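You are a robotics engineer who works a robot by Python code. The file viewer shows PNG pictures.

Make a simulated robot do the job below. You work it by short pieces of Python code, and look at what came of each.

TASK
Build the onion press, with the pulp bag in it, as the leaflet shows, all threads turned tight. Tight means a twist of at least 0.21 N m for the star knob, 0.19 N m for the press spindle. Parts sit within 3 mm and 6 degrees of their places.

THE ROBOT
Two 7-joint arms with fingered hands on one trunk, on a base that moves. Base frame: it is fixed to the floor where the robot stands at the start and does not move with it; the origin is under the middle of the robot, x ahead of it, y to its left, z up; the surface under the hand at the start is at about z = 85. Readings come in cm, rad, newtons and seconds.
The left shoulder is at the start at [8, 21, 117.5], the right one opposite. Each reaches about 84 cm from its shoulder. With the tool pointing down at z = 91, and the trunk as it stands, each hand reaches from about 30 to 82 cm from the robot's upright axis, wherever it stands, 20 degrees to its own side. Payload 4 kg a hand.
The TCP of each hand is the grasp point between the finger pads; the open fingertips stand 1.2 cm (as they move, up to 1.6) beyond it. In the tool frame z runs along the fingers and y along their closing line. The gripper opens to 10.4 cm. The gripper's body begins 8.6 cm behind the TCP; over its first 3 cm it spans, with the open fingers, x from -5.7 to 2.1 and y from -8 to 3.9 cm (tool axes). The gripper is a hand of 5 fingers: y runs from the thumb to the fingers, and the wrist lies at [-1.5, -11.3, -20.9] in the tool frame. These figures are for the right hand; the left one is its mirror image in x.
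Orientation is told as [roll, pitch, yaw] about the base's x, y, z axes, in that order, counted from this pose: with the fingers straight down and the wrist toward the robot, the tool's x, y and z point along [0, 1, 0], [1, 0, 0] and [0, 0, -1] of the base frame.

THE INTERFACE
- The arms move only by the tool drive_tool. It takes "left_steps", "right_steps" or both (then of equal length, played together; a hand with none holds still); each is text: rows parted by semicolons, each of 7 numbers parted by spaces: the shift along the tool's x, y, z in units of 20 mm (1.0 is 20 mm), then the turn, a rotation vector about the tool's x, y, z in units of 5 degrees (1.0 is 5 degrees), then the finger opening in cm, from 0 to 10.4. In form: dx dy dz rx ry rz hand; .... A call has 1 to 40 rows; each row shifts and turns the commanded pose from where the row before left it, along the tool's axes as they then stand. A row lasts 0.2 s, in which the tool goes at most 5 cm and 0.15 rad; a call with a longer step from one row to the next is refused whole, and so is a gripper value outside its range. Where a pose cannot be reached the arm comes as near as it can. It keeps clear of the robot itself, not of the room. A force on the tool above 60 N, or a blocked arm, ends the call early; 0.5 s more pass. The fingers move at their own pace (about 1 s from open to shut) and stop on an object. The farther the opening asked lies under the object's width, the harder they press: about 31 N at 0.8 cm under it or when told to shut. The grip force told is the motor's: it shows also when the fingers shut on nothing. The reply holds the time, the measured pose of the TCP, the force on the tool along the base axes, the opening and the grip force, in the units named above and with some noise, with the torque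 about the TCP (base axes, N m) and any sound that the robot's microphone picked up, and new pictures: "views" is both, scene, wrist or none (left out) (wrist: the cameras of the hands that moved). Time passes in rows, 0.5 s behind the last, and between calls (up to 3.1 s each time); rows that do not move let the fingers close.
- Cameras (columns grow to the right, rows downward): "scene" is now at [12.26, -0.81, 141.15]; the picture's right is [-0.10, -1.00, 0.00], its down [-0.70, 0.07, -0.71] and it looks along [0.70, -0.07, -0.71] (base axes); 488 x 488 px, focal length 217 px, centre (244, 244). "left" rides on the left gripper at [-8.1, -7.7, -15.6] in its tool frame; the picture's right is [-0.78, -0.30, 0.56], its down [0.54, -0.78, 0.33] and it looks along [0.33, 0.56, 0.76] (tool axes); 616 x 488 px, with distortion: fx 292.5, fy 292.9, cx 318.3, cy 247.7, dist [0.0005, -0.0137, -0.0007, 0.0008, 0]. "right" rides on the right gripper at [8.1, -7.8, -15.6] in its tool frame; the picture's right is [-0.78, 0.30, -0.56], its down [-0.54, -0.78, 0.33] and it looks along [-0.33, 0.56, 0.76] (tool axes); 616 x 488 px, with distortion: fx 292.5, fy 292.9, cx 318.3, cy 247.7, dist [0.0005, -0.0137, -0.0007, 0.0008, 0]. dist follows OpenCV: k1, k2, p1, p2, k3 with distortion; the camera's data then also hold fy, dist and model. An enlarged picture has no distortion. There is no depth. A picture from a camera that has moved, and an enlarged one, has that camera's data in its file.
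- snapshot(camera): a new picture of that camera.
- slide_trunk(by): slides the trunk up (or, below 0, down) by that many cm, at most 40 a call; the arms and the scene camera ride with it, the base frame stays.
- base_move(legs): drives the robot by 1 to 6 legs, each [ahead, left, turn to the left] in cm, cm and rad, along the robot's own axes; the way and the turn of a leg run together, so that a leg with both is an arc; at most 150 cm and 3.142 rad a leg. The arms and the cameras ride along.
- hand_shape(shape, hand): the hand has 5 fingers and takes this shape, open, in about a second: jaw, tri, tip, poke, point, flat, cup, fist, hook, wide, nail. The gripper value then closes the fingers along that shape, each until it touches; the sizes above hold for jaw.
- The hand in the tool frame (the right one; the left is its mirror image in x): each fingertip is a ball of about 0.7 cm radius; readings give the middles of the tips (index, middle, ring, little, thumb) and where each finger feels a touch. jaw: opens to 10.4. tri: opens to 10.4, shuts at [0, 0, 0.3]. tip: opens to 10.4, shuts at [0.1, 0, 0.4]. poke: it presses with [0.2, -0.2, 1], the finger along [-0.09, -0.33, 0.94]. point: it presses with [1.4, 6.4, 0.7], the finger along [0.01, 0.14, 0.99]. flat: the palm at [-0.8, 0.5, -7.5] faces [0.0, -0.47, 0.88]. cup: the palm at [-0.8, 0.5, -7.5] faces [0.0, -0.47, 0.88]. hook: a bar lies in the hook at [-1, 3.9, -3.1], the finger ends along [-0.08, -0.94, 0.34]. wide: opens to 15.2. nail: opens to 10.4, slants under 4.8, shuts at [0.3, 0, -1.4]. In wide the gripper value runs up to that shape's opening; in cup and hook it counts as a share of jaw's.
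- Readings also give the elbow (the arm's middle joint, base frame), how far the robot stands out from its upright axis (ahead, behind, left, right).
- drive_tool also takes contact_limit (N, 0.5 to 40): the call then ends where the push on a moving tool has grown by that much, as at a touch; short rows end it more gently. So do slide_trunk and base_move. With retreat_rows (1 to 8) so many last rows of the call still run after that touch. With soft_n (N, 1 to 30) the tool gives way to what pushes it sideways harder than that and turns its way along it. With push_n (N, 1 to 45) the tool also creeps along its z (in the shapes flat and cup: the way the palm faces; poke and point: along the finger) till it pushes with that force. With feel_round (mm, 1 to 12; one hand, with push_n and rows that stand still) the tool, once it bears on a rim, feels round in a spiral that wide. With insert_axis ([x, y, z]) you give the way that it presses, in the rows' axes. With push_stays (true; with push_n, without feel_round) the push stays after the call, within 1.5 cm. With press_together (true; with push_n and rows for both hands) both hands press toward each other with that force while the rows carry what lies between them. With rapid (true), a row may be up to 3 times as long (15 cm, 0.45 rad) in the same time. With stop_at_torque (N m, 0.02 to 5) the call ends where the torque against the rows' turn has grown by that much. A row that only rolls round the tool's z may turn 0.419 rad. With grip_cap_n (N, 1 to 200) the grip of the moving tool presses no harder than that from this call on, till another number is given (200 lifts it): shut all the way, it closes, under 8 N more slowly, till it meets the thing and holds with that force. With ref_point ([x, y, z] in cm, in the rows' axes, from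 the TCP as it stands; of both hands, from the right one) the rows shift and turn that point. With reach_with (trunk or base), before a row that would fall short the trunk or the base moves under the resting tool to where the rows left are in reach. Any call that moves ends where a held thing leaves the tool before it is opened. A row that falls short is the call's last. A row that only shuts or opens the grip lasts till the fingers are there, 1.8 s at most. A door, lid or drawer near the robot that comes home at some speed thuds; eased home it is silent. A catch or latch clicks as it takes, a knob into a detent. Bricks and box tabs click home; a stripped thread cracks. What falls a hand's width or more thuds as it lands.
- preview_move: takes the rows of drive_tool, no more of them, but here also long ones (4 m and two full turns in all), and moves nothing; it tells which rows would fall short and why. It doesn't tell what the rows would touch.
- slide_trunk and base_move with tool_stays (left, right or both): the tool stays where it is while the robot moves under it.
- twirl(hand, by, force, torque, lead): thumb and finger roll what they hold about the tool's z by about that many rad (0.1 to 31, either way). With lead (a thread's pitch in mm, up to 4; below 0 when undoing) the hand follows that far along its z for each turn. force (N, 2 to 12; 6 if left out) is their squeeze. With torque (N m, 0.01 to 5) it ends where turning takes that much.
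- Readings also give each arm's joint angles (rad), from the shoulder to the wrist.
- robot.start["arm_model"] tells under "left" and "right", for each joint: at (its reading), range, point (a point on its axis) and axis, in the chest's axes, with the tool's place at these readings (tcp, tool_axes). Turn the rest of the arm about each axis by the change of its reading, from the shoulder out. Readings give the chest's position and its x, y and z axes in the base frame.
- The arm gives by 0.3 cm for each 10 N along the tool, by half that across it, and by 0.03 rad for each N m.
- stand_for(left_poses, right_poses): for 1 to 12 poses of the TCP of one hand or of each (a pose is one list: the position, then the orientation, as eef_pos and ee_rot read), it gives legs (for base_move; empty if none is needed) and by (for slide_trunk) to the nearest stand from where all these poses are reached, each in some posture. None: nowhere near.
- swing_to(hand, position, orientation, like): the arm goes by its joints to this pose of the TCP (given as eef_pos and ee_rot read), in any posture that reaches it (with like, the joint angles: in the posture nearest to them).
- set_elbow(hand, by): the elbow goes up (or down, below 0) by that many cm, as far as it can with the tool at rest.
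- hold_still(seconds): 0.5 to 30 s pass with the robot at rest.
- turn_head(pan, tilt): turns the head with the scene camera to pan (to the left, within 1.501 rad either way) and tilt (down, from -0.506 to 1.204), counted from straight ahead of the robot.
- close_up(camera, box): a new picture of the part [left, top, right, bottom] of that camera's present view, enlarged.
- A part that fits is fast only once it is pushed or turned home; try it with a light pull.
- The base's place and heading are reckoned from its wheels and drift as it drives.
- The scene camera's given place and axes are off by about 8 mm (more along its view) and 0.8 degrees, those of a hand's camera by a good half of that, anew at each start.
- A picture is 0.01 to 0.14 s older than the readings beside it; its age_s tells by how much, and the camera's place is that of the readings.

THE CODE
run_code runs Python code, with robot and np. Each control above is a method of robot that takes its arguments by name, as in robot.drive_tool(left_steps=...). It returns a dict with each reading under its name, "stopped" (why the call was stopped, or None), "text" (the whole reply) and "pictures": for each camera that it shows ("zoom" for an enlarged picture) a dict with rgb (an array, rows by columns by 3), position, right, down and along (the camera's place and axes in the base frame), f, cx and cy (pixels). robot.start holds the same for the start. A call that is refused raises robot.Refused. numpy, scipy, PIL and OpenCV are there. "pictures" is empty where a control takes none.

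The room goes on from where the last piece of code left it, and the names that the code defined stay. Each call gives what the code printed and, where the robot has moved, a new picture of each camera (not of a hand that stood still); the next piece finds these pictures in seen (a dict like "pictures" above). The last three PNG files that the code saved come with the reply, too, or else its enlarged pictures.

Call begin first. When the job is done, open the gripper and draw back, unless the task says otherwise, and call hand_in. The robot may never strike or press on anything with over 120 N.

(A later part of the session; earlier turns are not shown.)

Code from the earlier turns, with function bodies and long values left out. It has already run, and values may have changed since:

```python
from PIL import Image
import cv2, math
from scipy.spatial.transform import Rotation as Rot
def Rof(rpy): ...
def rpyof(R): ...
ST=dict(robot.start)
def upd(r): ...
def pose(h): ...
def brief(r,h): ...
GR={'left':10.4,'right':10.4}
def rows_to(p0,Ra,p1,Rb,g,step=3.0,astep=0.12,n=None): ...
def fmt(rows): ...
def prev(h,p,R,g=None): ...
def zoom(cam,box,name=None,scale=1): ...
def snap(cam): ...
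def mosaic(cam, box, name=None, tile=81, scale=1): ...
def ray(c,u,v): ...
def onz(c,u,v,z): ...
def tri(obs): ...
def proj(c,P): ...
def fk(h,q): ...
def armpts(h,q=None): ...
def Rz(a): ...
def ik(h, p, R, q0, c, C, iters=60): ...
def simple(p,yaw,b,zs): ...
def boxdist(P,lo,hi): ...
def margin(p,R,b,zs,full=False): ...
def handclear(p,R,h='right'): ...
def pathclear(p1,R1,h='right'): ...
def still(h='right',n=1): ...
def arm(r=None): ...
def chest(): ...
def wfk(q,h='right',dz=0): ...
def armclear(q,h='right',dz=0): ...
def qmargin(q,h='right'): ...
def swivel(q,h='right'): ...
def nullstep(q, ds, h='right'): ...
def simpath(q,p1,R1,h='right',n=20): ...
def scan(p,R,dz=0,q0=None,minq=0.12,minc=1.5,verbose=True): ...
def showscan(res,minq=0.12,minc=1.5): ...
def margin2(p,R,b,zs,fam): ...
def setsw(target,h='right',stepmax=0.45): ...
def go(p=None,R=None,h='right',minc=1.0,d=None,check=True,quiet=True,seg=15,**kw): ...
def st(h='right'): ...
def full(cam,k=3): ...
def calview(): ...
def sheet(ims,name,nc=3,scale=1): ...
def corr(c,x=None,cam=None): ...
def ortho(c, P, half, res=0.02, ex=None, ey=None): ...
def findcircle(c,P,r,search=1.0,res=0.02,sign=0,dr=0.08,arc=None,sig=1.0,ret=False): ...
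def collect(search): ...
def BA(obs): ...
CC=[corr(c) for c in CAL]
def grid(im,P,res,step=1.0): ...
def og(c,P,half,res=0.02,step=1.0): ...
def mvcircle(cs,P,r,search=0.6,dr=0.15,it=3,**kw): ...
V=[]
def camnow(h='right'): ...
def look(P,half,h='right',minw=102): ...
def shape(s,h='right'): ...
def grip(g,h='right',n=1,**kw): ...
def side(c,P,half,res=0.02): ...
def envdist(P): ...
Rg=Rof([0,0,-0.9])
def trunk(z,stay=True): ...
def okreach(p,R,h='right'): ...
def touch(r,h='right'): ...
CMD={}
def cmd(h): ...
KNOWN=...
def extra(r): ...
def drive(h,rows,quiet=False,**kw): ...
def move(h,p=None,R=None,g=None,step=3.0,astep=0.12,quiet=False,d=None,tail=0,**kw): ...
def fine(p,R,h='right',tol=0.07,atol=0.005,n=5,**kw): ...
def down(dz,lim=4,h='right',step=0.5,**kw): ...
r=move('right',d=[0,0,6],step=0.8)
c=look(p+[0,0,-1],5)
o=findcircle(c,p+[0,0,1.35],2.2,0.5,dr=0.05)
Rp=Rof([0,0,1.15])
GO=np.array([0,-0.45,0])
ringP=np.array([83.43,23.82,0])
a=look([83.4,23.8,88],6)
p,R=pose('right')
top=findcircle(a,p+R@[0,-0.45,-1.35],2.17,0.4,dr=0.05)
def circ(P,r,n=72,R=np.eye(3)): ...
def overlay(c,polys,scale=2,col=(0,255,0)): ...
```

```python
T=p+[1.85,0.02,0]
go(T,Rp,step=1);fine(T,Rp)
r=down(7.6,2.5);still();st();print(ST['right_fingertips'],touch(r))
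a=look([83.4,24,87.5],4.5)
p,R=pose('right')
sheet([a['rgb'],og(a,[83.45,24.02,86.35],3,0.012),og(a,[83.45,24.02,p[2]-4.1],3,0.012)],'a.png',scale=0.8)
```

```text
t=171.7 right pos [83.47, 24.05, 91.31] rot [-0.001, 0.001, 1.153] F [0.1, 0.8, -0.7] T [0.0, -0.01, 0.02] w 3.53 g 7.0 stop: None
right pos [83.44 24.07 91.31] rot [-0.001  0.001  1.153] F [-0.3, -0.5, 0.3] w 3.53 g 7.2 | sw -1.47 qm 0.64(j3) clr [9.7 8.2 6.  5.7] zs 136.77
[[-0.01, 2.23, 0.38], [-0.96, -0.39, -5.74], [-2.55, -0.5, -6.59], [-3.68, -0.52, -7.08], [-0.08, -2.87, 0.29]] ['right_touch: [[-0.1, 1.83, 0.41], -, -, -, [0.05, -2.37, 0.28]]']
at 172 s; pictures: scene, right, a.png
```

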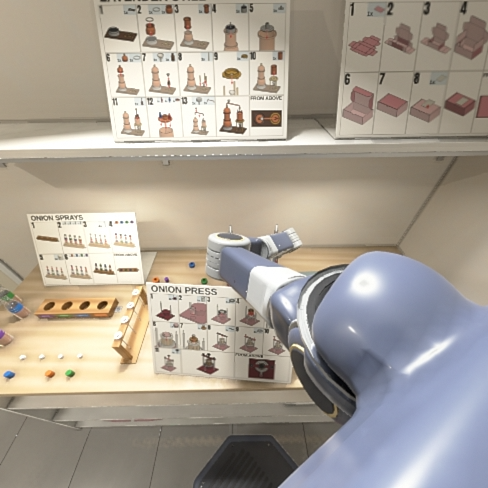

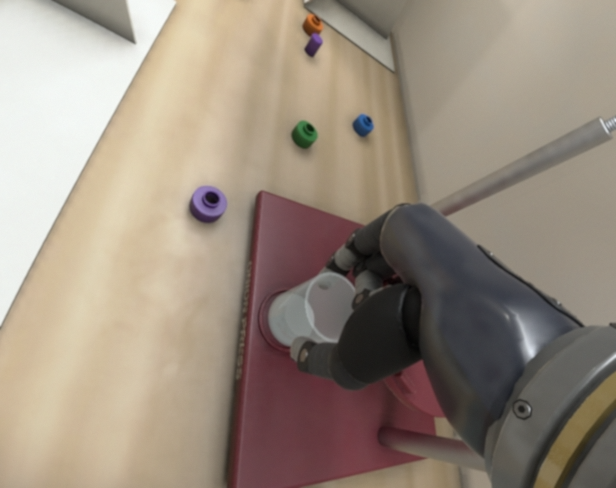

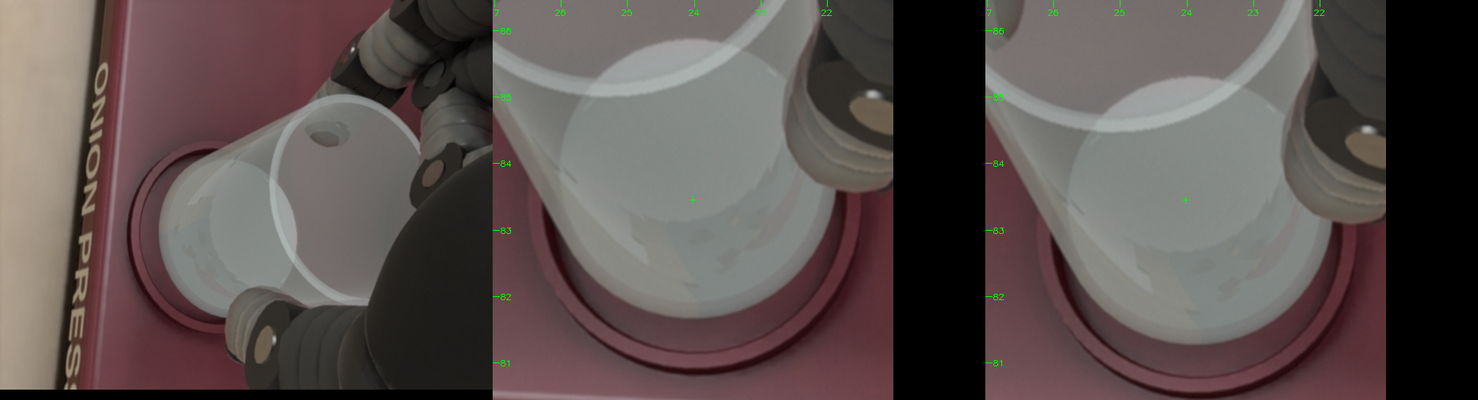

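```python
T=pose('right')[0]+[0.03,0.17,0];fine(T,Rp)
r=down(1.6,2.0,step=0.15)
a=look([83.4,24,87.5],4.5)
if r['stopped'] and pose('right')[0][2]<90.55:
    grip(4.2,n=2);grip(6.0,n=2)
    r=move('right',d=[0,0,8],step=1)
    go([80,22,101],[0,0,0.6]);still()
b=look([83.4,24,88],4.5)
sheet([a['rgb'],b['rgb'],og(b,[83.4,24.0,91.6],3,0.013)],'a.png',scale=0.8)
```

```text
>> stopped in row 7 (right hand): the force on the tool changed by as much as was asked; the commanded pose now lies on the row's line, as far along as the tool got
t=177.6 right pos [83.64, 24.39, 90.53] rot [0.0, 0.002, 1.151] F [-0.1, 0.8, 2.1] T [0.02, -0.03, -0.02] w 3.58 g 7.3 stop: stopped in row 7 (right hand): the force on the tool changed by as much as was asked; the commanded pose now lies on the row's line, as far along as the tool got
t=178.8 right pos [83.4, 24.29, 90.57] rot [0.0, 0.002, 1.151] F [0.1, -0.1, -0.1] T [0.02, 0.0, 0.04] w 4.01 g 0.1 stop: None
t=179.9 right pos [83.42, 24.31, 90.61] rot [0.0, 0.0, 1.151] F [-0.7, -0.4, 0.5] T [0.0, 0.02, 0.01] w 6.02 g 0.1 stop: None
t=181.9 right pos [83.41, 24.35, 98.53] rot [0.0, 0.002, 1.151] F [0.1, 0.2, -0.3] T [-0.02, 0.01, -0.04] w 6.01 g 0.0 stop: None
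at 184 s; pictures: scene, right, a.png
```

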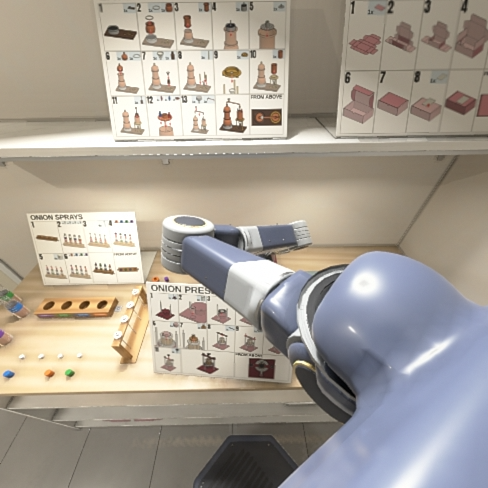

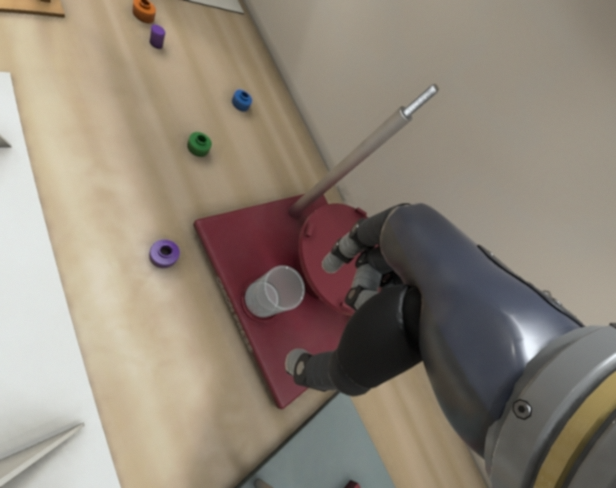

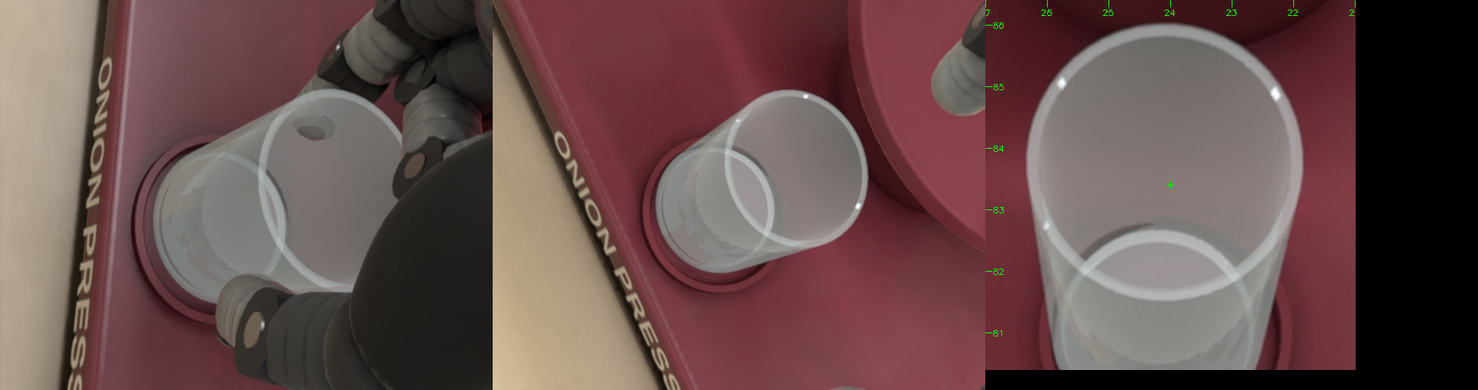

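```python
GL=[b];PD=[]
for p,rpy in [([86,18,103],[0,0,0.1]),([86,23,103],[0,0,-0.6]),([87,28,103],[0,0,0.9])]:
    try:
        go(p,rpy);still();GL.append(look([83.4,24,88.5],4.5));PD.append(look([93,23.4,93],[8,8,1]));st()
    except RuntimeError as e: print('skip',e)
print('rim',mvcircle(GL,[83.6,24.05,91.8],2.22,0.4,dr=0.03,sign=-1))
print('ped',mvcircle(PD,[93.0,23.4,92.9],6.75,0.4,dr=0.1,res=0.03))
sheet([og(g,[83.45,24.0,86.4],3.2,0.016) for g in GL[1:]]+[og(c,[93,23.4,92.9],8,0.04,2) for c in PD],'a.png')
```

```text
right pos [ 86.04  17.79 102.99] rot [ 0.    -0.002  0.101] F [-1.6, -0.4, 0.5] w 6.01 g 0.0 | sw -1.35 qm 0.61(j3) clr [15.3 13.8  9.8  1.1] zs 136.86
right pos [ 85.93  22.81 102.82] rot [ 0.     0.004 -0.602] F [1.3, -0.5, -0.1] w 6.01 g 0.1 | sw -1.17 qm 0.48(j3) clr [20.3 18.8  9.7  3.5] zs 137.57
skip plan: err 0.02 clearance [13.795 12.295  7.195  0.85 ] q [ 0.158  1.484  1.968  1.245 -0.932 -1.26  -1.832]
rim (array([83.51 , 24.079, 92.102]), 2.199, [0.042, 0.06, 0.028])
ped (array([92.911, 23.423, 93.09 ]), 6.742, [0.038, 0.038])
at 189 s; pictures: scene, right, a.png
```

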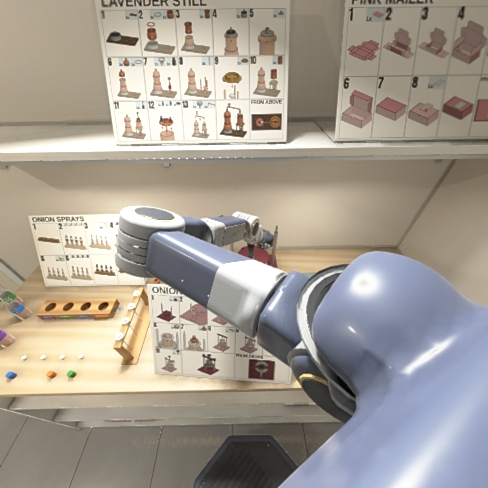

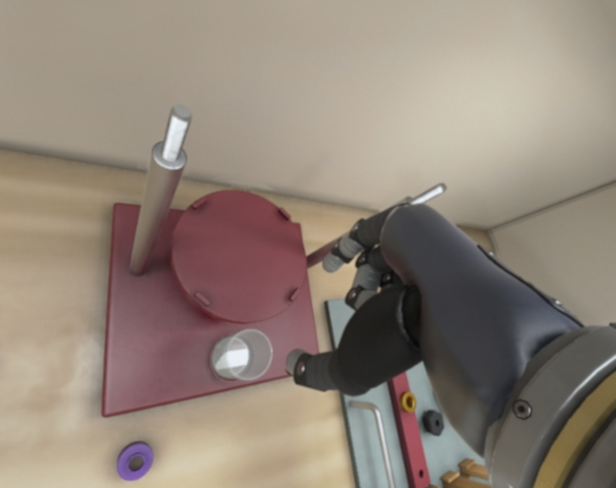

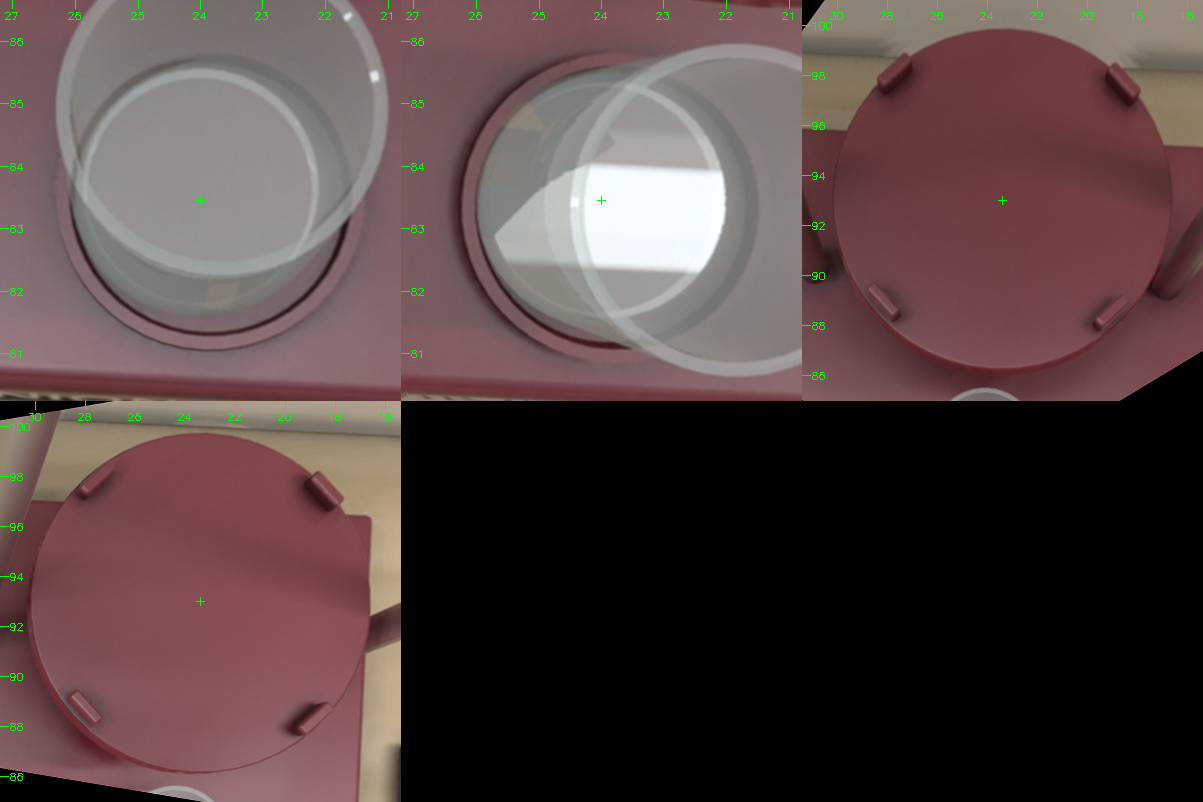

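```python
go([80,12,104],[0,0,-0.3]);go([79,-12,101],[0,0,-0.3])
def viewpose(C,yaw):
    R=Rof([0,0,yaw]);return np.array(C)-R@np.array([8.1,-7.8,-15.6]),R
PV=[]
for C,yaw in [([69,-12,111],-0.3),([71,-9,111],-1.2)]:
    p,R=viewpose(C,yaw);go(p,R);still();st();PV.append(corr(calview()))
sheet([og(c,[71.48,-13.16,87.5],6.5,0.018,1) for c in PV],'a.png')
```

```text
right pos [ 73.93 -22.03  95.4 ] rot [ 0.004  0.001 -0.303] F [0.1, 0.7, 0.7] w 6.01 g 0.0 | sw -1.54 qm 0.65(j1) clr [12.  10.5 12.5 10.8] zs 137.01
right pos [ 73.94 -22.01  95.4 ] rot [ 0.004  0.001 -0.303] F [0.9, 0.6, 0.7] w 6.01 g 0.0 | sw -1.54 qm 0.66(j1) clr [12.  10.5 12.5 10.8] zs 137.01
right pos [ 66.26 -19.25  95.3 ] rot [ 0.003  0.    -1.2  ] F [-0.2, -0.4, -0.5] w 6.01 g 0.1 | sw -1.34 qm 0.50(j3) clr [ 9.9  8.4 10.4 11. ] zs 136.87
right pos [ 66.26 -19.25  95.31] rot [ 0.003  0.    -1.2  ] F [-0.7, -0.3, 0.6] w 6.01 g 0.0 | sw -1.34 qm 0.50(j3) clr [ 9.9  8.4 10.4 11. ] zs 136.87
at 200 s; pictures: scene, right, a.png
```

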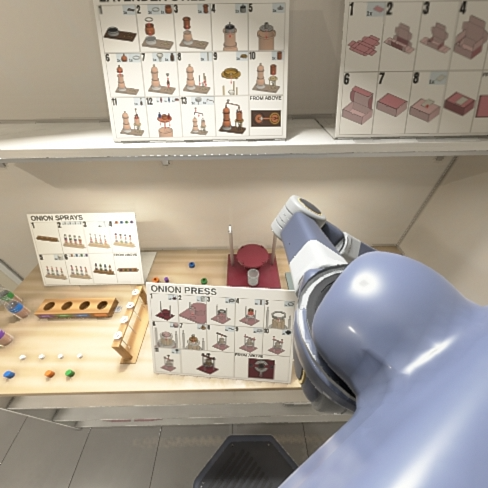

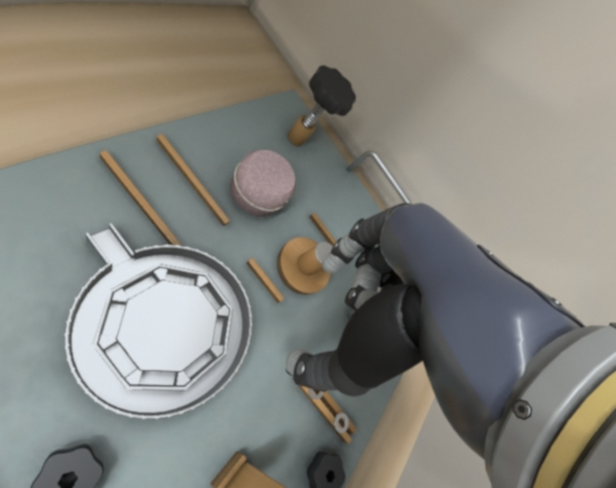

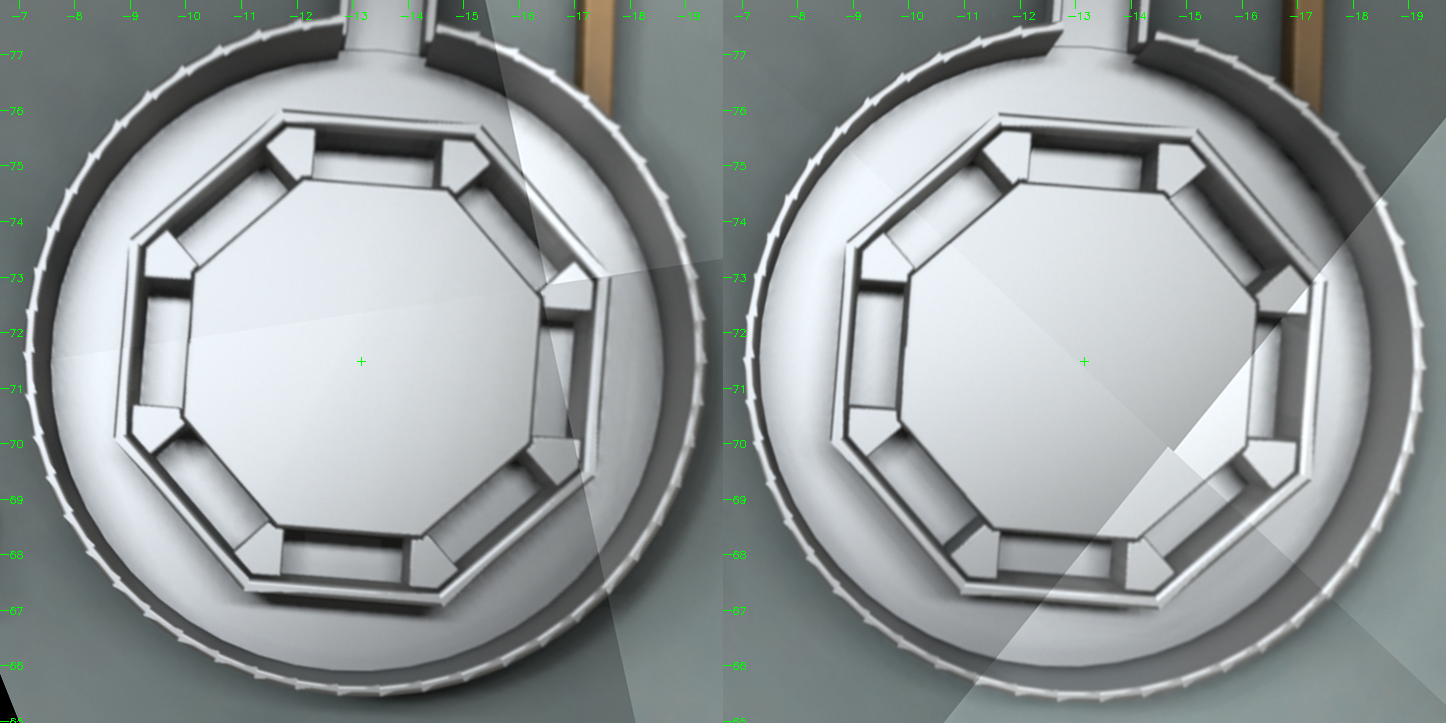

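```python
from scipy.optimize import minimize
def grads(c,sig):
    key='_g%.1f'%sig
    if key not in c:
        g=np.log(c['rgb'].astype(np.float32)+25);g=cv2.GaussianBlur(g,(0,0),sig)
        c[key]=(cv2.Sobel(g,cv2.CV_32F,1,0,ksize=3)/8,cv2.Sobel(g,cv2.CV_32F,0,1,ksize=3)/8)
    return c[key]
def samp(im,uv):
    uv=(uv-0.5).astype(np.float32);x=np.clip(uv[:,0],0,im.shape[1]-1.001);y=np.clip(uv[:,1],0,im.shape[0]-1.001)
    x0=x.astype(int);y0=y.astype(int);fx=(x-x0)[:,None];fy=(y-y0)[:,None]
    return (im[y0,x0]*(1-fx)+im[y0,x0+1]*fx)*(1-fy)+(im[y0+1,x0]*(1-fx)+im[y0+1,x0+1]*fx)*fy
def segs(polys,ds=0.12):
    P=[];T=[]
    for pl in polys:
        pl=np.asarray(pl,float)
        for a,b in zip(pl[:-1],pl[1:]):
            L=np.linalg.norm(b-a);n=max(1,int(round(L/ds)));t=(np.arange(n)+0.5)/n
            P.append(a+t[:,None]*(b-a));T.append(np.repeat(((b-a)/L)[None],n,0))
    return np.vstack(P),np.vstack(T)
def escore(c,P,T,sig):
    gx,gy=grads(c,sig);uv=proj(c,P);d=proj(c,P+0.01*T)-uv;d/=np.linalg.norm(d,axis=1)[:,None]+1e-9
    v=np.linalg.norm(samp(gx,uv)*-d[:,1:2]+samp(gy,uv)*d[:,0:1],axis=1)
    return np.sqrt(v*sig).mean()
def fitedges(cs,model,x0,sc,sigs=(3,1.5,1.0),ds=0.12):
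    x=np.array(x0,float);sc=np.array(sc,float);fr=sc>0
    for sig in sigs:
        def f(y):
            xx=x.copy();xx[fr]+=y*sc[fr];return -sum(escore(c,*segs(model(xx),ds),sig) for c in cs)/len(cs)
        n=fr.sum();o=minimize(f,np.zeros(n),method='Nelder-Mead',options=dict(initial_simplex=np.vstack([np.zeros(n),np.eye(n)*sig/3]),xatol=0.02,fatol=1e-5,maxfev=600))
        x[fr]+=o.x*sc[fr]
    return x,-o.fun
def octa(P,ap,yaw,R=np.eye(3)):
    th=yaw+np.pi/8+np.arange(9)*np.pi/4;r=ap/np.cos(np.pi/8);return np.array(P)+np.stack([r*np.cos(th),r*np.sin(th),0*th],1)@R.T
def slotends(P,yaw,hl,a0=3.25,a1=3.85):
    o=[]
    for k in range(8):
        M=Rz(yaw+k*np.pi/4)
        for s in(-1,1): o.append(np.array(P)+np.array([[a0,s*hl,0],[a1,s*hl,0]])@M.T)
    return o
PVA=PV+[CC[i] for i in (2,3,4,5)]+V[:2]
x,s=fitedges(PVA,lambda x:[octa(x[:3],x[4],x[3])],[71.48,-13.16,87.5,-0.05,3.1],[.1,.1,.2,.02,.05]);print('inner',x,s)
x2,s=fitedges(PVA,lambda x:slotends(x[:3],x[3],x[4]),[x[0],x[1],87.4,x[3],1.14],[.1,.1,.2,.02,.05],sigs=(1.5,1));print('ends',x2,s)
x3,s=fitedges(PVA,lambda x:[octa(x[:3],x[4],x[3])],[x[0],x[1],87.6,x[3],4.2],[.1,.1,.2,.02,.05],sigs=(1.5,1));print('outer',x3,s)
PAN=x.copy()
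print('rim',mvcircle(PVA,[71.48,-13.16,88.2],5.95,0.2,dr=0.05,res=0.02))
for yaw in (-2.3,-2.58):
  for dz in (0,8):
    print(yaw,dz,showscan(scan([71.48,-13.16,88],Rof([0,0,yaw]),dz)),showscan(scan([71.48,-13.16,100],Rof([0,0,yaw]),dz)))
```

```text
inner [ 71.478 -13.158  87.689  -0.074   3.081] 0.37508507907333577
ends [ 71.487 -13.145  87.721  -0.08    1.148] 0.4099802768044639
outer [ 71.418 -13.07   87.624  -0.075   4.198] 0.41110980345246784
rim (array([ 71.494, -13.198,  88.053]), 5.966, [0.045, 0.154, 0.036, 0.044, 0.034, 0.022, 0.128])
-2.3 0 +ccccc+###+.........+#++++++#### +ccc+#####+........+++.........+
-2.3 8 ....................+++++++++++. ##########+.........+++++++++++#
-2.58 0 ++ccc++###+.........+########### .ccc+#####+........++++++.......
-2.58 8  +#########+.........+##+++++++++
at 200 s; pictures: none, as the robot has not moved
```

```python
go([71.5,-13.2,102],[0,0,-1.4]);shape('wide')
for g_ in (11.8,13.8):
    r=grip(g_,n=3,quiet=True);print(g_,r['right_width'],r['right_fingertips'])
go([71.5,-13.2,102],[0,0,-2.0]);st()
Rk=Rof([0,0,-2.58])
go([71.5,-13.2,100],Rk);st()
print(okreach([71.5,-13.2,87.5],Rk))
```

```text
11.8 11.89 [[0.63, 6.56, -0.15], [-1.03, 6.59, 0.0], [-2.66, 6.63, -0.45], [-4.26, 6.4, -2.38], [-0.03, -6.64, -0.29]]
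13.8 13.77 [[0.64, 7.59, -0.83], [-1.07, 7.61, -0.67], [-2.74, 7.6, -1.15], [-4.36, 7.3, -3.23], [-0.02, -7.68, -0.96]]
right pos [ 71.4  -13.26 101.98] rot [ 0.001 -0.001 -2.001] F [0.8, -0.2, 0.5] w 13.77 g 0.1 | sw -1.51 qm 0.76(j3) clr [10.3  8.8  9.7 10.2] zs 137.2
right pos [ 71.46 -13.18  99.93] rot [-0.005 -0.002 -2.584] F [-1.0, 1.0, 1.0] w 13.77 g 0.0 | sw -1.53 qm 0.65(j6) clr [10.8  9.3  9.7 11.7] zs 136.92
[ 1.006  1.075  1.724  0.43  -2.136 -1.302  2.067]
at 208 s; pictures: scene, right
```

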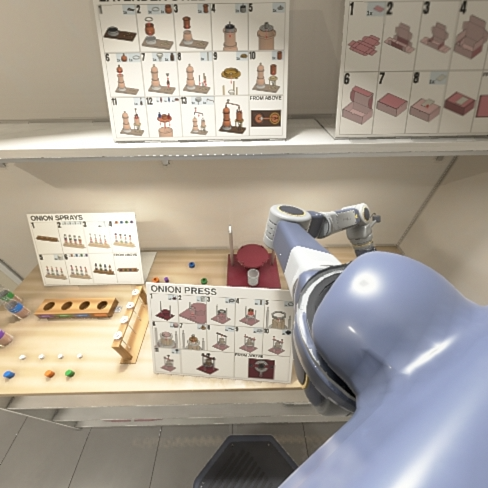

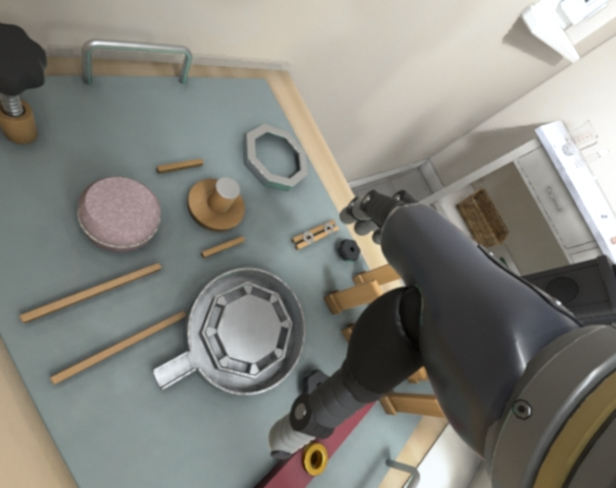

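```python
trunk(132);st()
T=PAN[:3]*[1,1,0]-Rk@[-0.2,0,0]
fine(T+[0,0,100],Rk);go(T+[0,0,92],Rk,step=1.5,contact_limit=4);fine(T+[0,0,92],Rk);st()
r=down(4.7,3);st()
a=look([71.5,-13.2,87.5],[9,9,1]);Image.fromarray(a['rgb']).save('a.png')
```

```text
right pos [ 71.51 -13.15  99.96] rot [-0.004  0.001 -2.579] F [0.3, -0.5, 0.0] w 13.77 g 0.0 | sw -1.54 qm 0.60(j6) clr [10.8  9.3 10.9 11.7] zs 131.93
right pos [ 71.53 -13.25  92.08] rot [ 0.     0.001 -2.583] F [0.0, -0.8, -0.3] w 13.77 g 0.1 | sw -1.57 qm 0.66(j6) clr [6.3 4.8 6.3 7.5] zs 132.17
t=223.2 right pos [71.59, -13.34, 87.3] rot [0.0, 0.001, -2.583] F [-0.9, 0.6, 0.4] T [-0.02, 0.01, -0.01] w 13.77 g 0.1 stop: None
right pos [ 71.59 -13.34  87.3 ] rot [ 0.     0.001 -2.583] F [-0.9, 0.6, 0.4] w 13.77 g 0.1 | sw -1.56 qm 0.62(j4) clr [3.9 2.4 3.8 2.9] zs 131.96
at 223 s; pictures: scene, right, left, a.png
```

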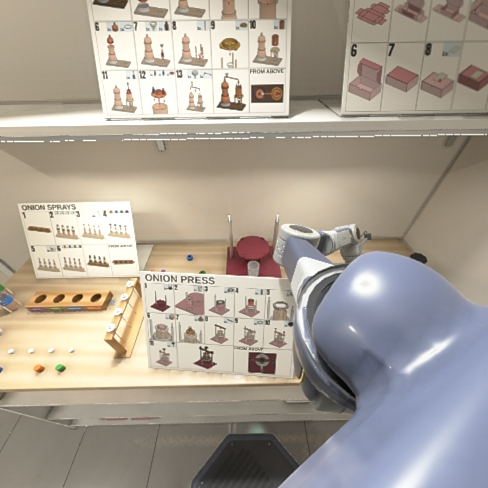

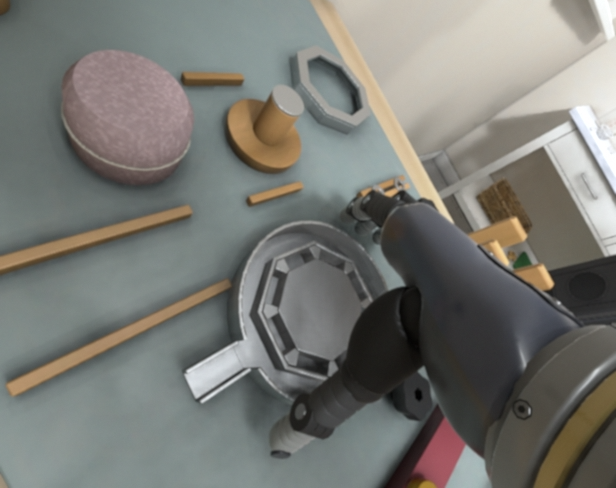

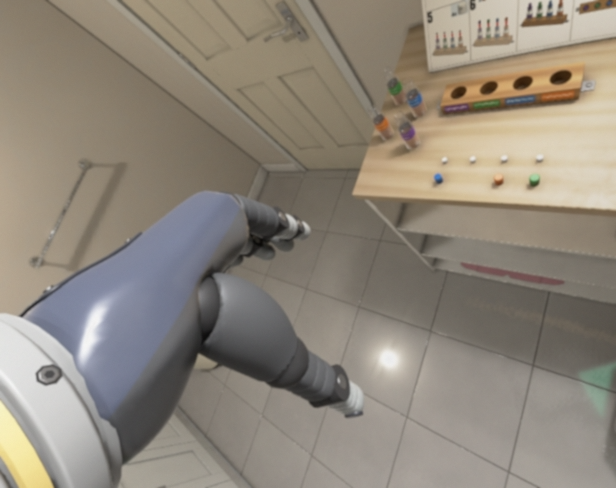

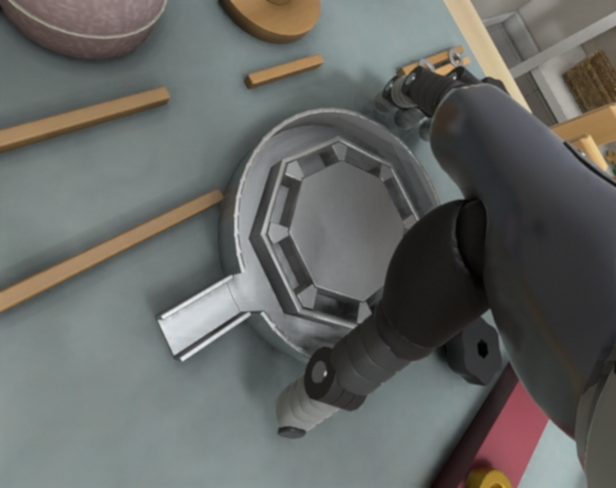

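```python
r=grip(10.0,n=3,grip_cap_n=15);print(r['right_fingertips'],touch(r))
r=move('right',d=[0,0,3],step=0.5,tail=3);print(r['right_fingertips'],touch(r))
p,R=pose('right');a=look(p,[7,7,1])
def panmodel(x,vis=None):
    # x: centre of octagon top, yaw, tilt about x,y
    M=Rot.from_rotvec([x[4],x[5],0]).as_matrix();P=np.array(x[:3])
    o=[octa([0,0,0],3.085,x[3])]+slotends([0,0,0],x[3],1.148)+[octa([0,0,-0.03],4.2,x[3]),circ([0,0,0.42],5.95,48)]
    return [P+q@M.T for q in o]
x,s=fitedges([a],panmodel,[71.48,-13.16,p[2]+0.4,-0.076,0,0],[.15,.15,0,.02,0,0]);print(x,s)
x,s=fitedges([a],panmodel,x,[.1,.1,.1,.02,.02,.02],sigs=(1.5,1));print(x,s,p)
Image.fromarray(overlay(a,panmodel(x),2)).save('a.png')
```

```text
t=224.7 right pos [71.56, -13.36, 87.59] rot [0.002, -0.005, -2.58] F [-0.5, 0.1, 5.2] T [-0.06, -0.02, 0.05] w 10.92 g 13.3 stop: None
[[0.71, 6.64, -0.03], [-1.06, 6.21, 0.32], [-2.81, 5.66, 0.01], [-4.13, 4.9, -1.5], [0.08, -6.69, -0.25]] ['right_touch: [[0.57, 5.77, -0.79], [-0.97, 5.85, 0.31], [-2.56, 5.28, -0.14], -, [-0.02, -6.18, -0.81]]']
t=226.5 right pos [71.42, -13.36, 89.78] rot [0.0, -0.001, -2.582] F [0.1, -0.6, 0.5] T [0.02, -0.01, -0.01] w 9.75 g 0.0 stop: stopped in row 7 (right hand): the held thing left the tool; the commanded pose is now the measured one
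  >> stopped in row 7 (right hand): the held thing left the tool; the commanded pose is now the measured one
[[0.6, 5.29, 0.47], [-1.09, 5.68, 0.38], [-2.67, 5.78, 0.01], [-4.34, 5.46, -1.77], [0.04, -5.78, 0.2]] []
[ 71.48  -13.535  90.18   -0.028   0.      0.   ] 0.19453532839321874
[ 71.251 -13.374  89.643  -0.06    0.      0.056] 0.2131954615504914 [ 71.42 -13.36  89.78]
at 226 s; pictures: scene, right, a.png
```

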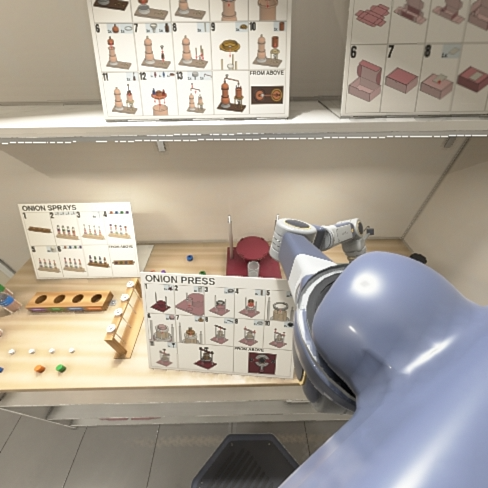

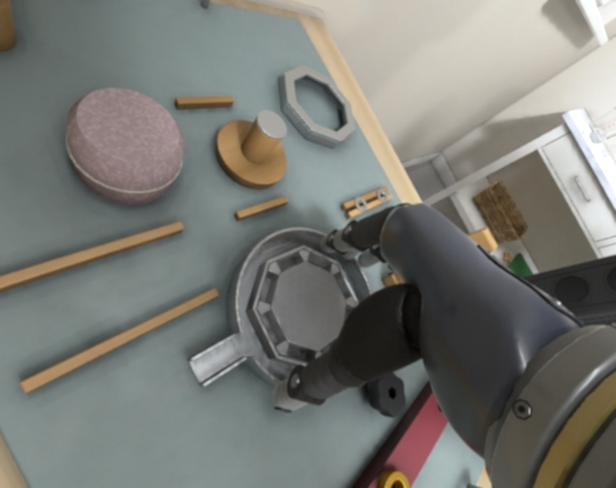

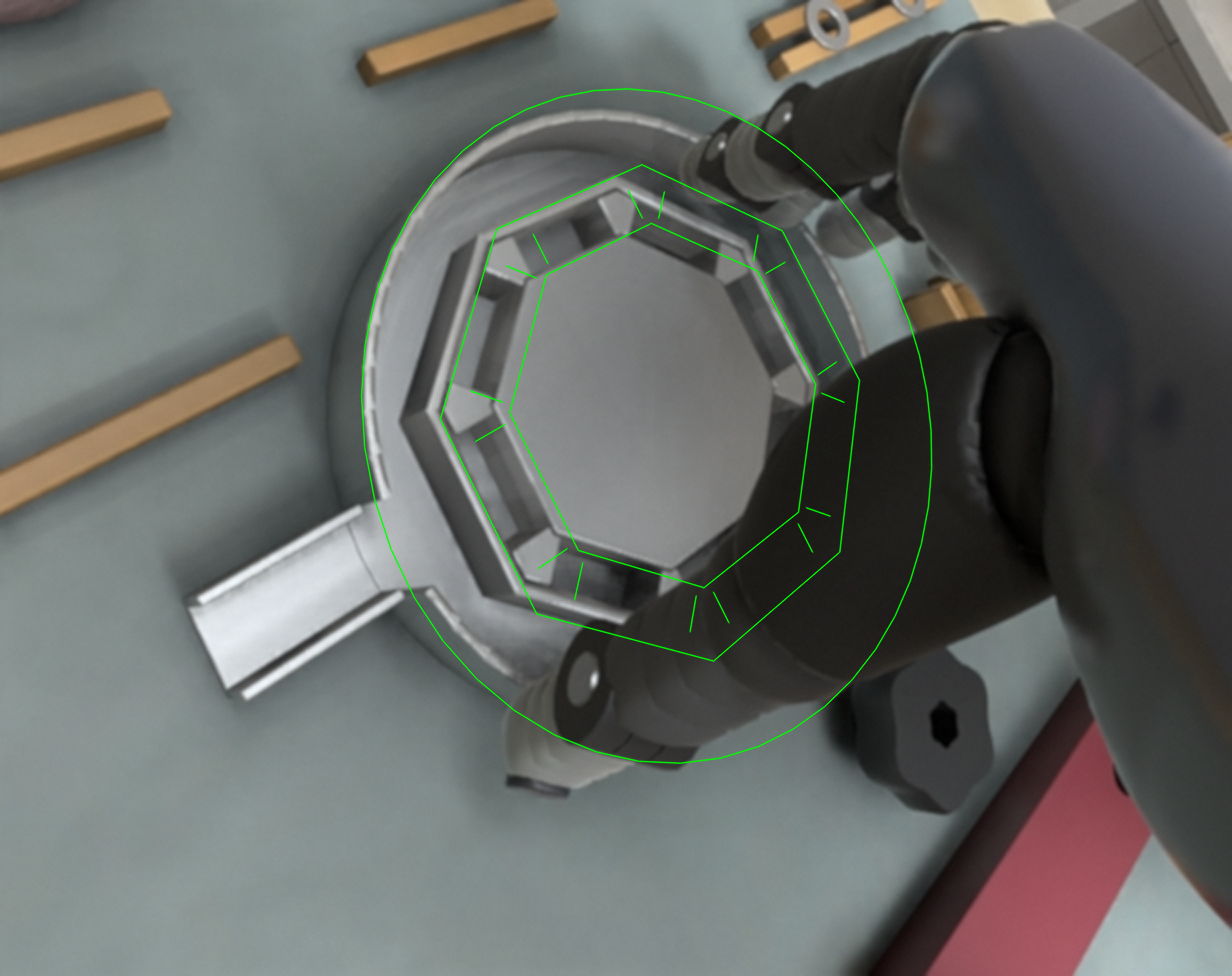

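```python
move('right',d=[0,0,9],step=1,quiet=True);trunk(137)
go([71.5,-13.2,100],[0,0,-1.4]);st()
p,R=pose('left');print(p,ST['left_ee_rot'],ST['left_joint angles'])
r=upd(robot.turn_head(pan=0.7,tilt=0.45));s=r['pictures']['scene'];C=s['position'];print(C)
d=C-p;d/=np.linalg.norm(d);print(R.T@d)
```

```text
right pos [ 71.57 -13.35 100.17] rot [ 0.001  0.    -1.402] F [-0.1, 1.2, 0.1] w 9.55 g 0.1 | sw -1.13 qm 0.42(j3) clr [ 7.3  5.8  7.8 14.3] zs 136.29
[ 18.38  90.88 138.66] [-0.001, 0.004, 0.727] [1.447, 1.663, -0.744, 1.506, 1.56, -1.759, 0.091]
[ 20.81  41.96 163.14]
[-0.697 -0.562 -0.444]
at 235 s; pictures: scene, right, left
```

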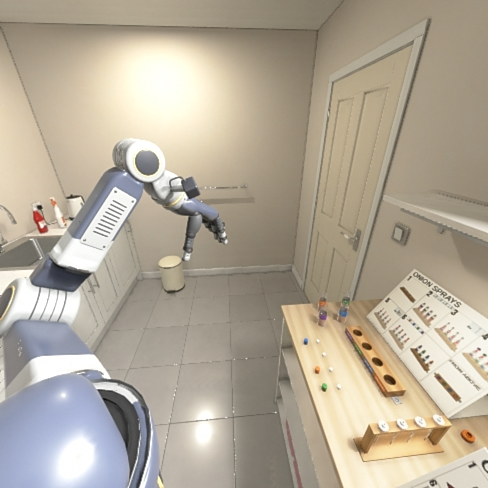

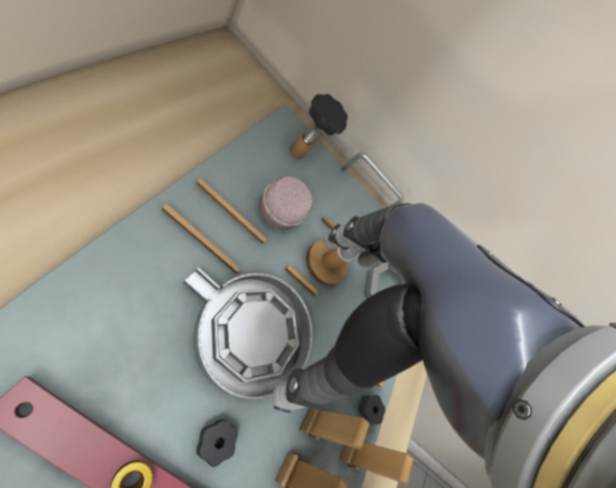

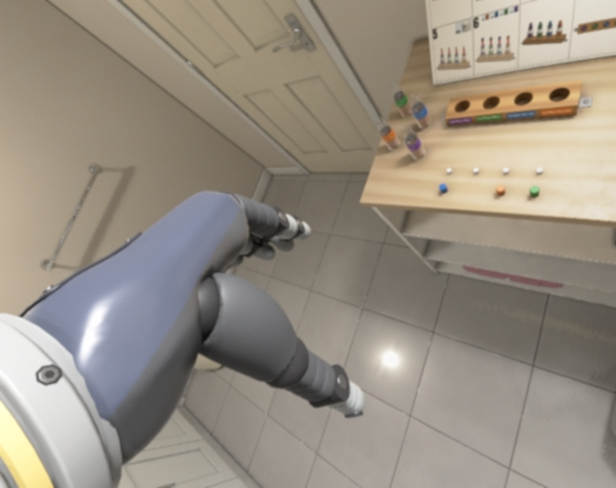

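```python
p1=np.array([28,85,138.]);d=C-p1;d/=np.linalg.norm(d);a_=R@[-1,0,0];ax=np.cross(a_,d);R1=Rot.from_rotvec(ax/np.linalg.norm(ax)*math.acos(a_@d)).as_matrix()@R
r=move('left',p1,R1)
ims=[]
for s_,g_ in [('wide',12),('jaw',10.4),('jaw',8.5),('jaw',0.2),('tip',6),('tip',3.2),('tip',0.7),('nail',1.6)]:
    if ST['left_shape']!=s_: shape(s_,'left')
    grip(g_,'left',n=2,quiet=True);p,R=pose('left');c=look(p+R@[0,0,-3],8,'scene')
    im=ortho(c,p+R@[0,0,-3.5],(9,5.5),0.05,R[:,1],R[:,2]).copy()
    for k in range(-8,9): cv2.line(im,(180+k*20,0),(180+k*20,5),(0,255,0))
    for k in range(-8,3): cv2.line(im,(0,180+k*20),(5,180+k*20),(0,255,0))
    for t in (ST['left_fingertips'][0],ST['left_fingertips'][4]): cv2.circle(im,(int(180+t[1]*20),int(180+t[2]*20)),14,(0,255,0),1)
    cv2.putText(im,f'{s_} {g_}',(10,25),0,0.5,(255,255,0));ims.append(im)
sheet(ims,'a.png',nc=4)
```

```text
t=237.6 left pos [28.18, 85.12, 137.99] rot [-0.536, -0.213, -0.037] F [-0.4, 0.2, 0.6] T [0.01, -0.01, 0.0] w 10.34 g 0.0 stop: None
at 260 s; pictures: scene, left, a.png
```

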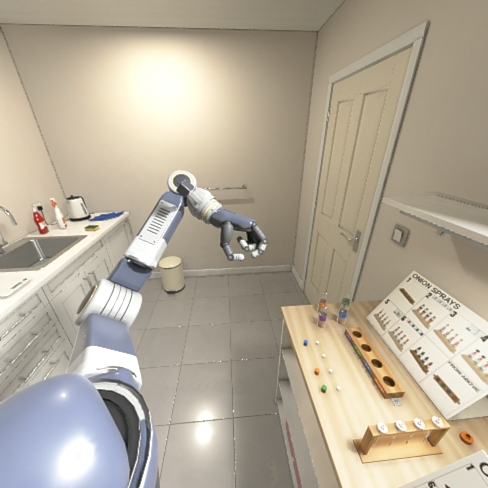

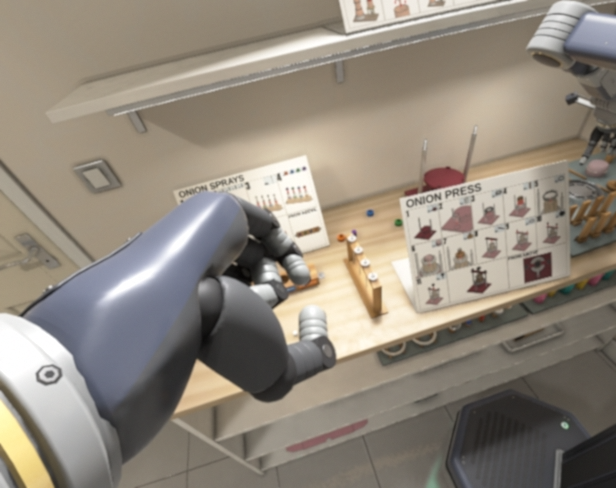

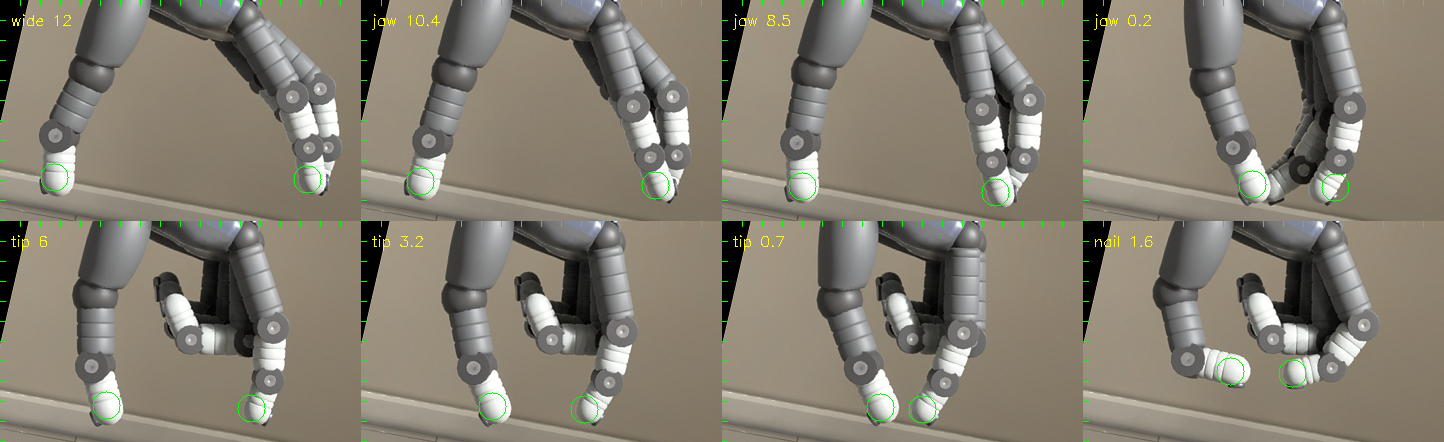

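```python
still();a=look([71.5,-13.2,87.5],[7,7,1])
go([77,-18,99],[0,0,-0.5]);still();b=look([71.5,-13.2,87.5],[7,7,1])
x,s=fitedges([a,b],panmodel,[71.48,-13.16,87.7,-0.076,0,0],[.2,.2,0,.04,0,0],sigs=(5,3,1.5));x,s=fitedges([a,b],panmodel,x,[.1,.1,.1,.02,0,0],sigs=(1.5,1));print(x,s);PAN=x.copy()
sheet([overlay(c,panmodel(x),1) for c in (a,b)],'a.png')
shape('tip');grip(0.3,quiet=True)
def probe(xy,z0,R,dz=2.5):
    go([xy[0],xy[1],z0],R);r=down(dz,2.0,step=0.15);p,R=pose('right');print(r['right_fingertips'],touch(r),'tips low z',[round((p+R@np.array(r['right_fingertips'][i]))[2]-0.7,2) for i in(0,4)])
    r=move('right',d=[0,0,3],quiet=True)
probe(x[:2],90.2,Rof([0,0,-0.5]))
go(d=[0,0,3]);go([82,-8,93],[0,0,-0.5])
probe([82,-8],88.5,Rof([0,0,-0.5]))
```

```text
[ 71.61  -13.837  87.682  -0.05    0.      0.   ] 0.18874214900484557
  >> stopped in row 9 (right hand): the force on the tool changed by as much as was asked; the commanded pose now lies on the row's line, as far along as the tool got
t=271.7 right pos [71.61, -13.91, 89.18] rot [0.002, 0.002, -0.501] F [-0.3, -0.1, 1.3] T [0.01, -0.02, -0.03] w 0.4 g 0.1 stop: stopped in row 9 (right hand): the force on the tool changed by as much as was asked; the commanded pose now lies on the row's line, as far along as the tool got
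[[0.05, 0.8, 0.39], [-0.86, -0.43, -4.71], [-2.5, -0.68, -5.58], [-3.64, -0.79, -6.13], [-0.01, -0.95, 0.31]] ['right_touch: [[0.47, 1.06, 1.22], -, -, -, [0.32, -1.29, 1.22]]'] tips low z [np.float64(88.09), np.float64(88.17)]
  >> stopped in row 9 (right hand): the force on the tool changed by as much as was asked; the commanded pose now lies on the row's line, as far along as the tool got
t=277.8 right pos [82.12, -8.03, 87.45] rot [0.002, 0.002, -0.501] F [-0.1, 0.3, 0.6] T [0.01, 0.01, 0.02] w 0.4 g 0.1 stop: stopped in row 9 (right hand): the force on the tool changed by as much as was asked; the commanded pose now lies on the row's line, as far along as the tool got
[[0.13, 0.74, 0.38], [-0.86, -0.43, -4.71], [-2.5, -0.68, -5.58], [-3.64, -0.79, -6.13], [-0.01, -0.95, 0.31]] ['right_touch: [[0.37, 0.93, 1.18], -, -, -, -]'] tips low z [np.float64(86.37), np.float64(86.44)]
at 278 s; pictures: scene, right, a.png
```

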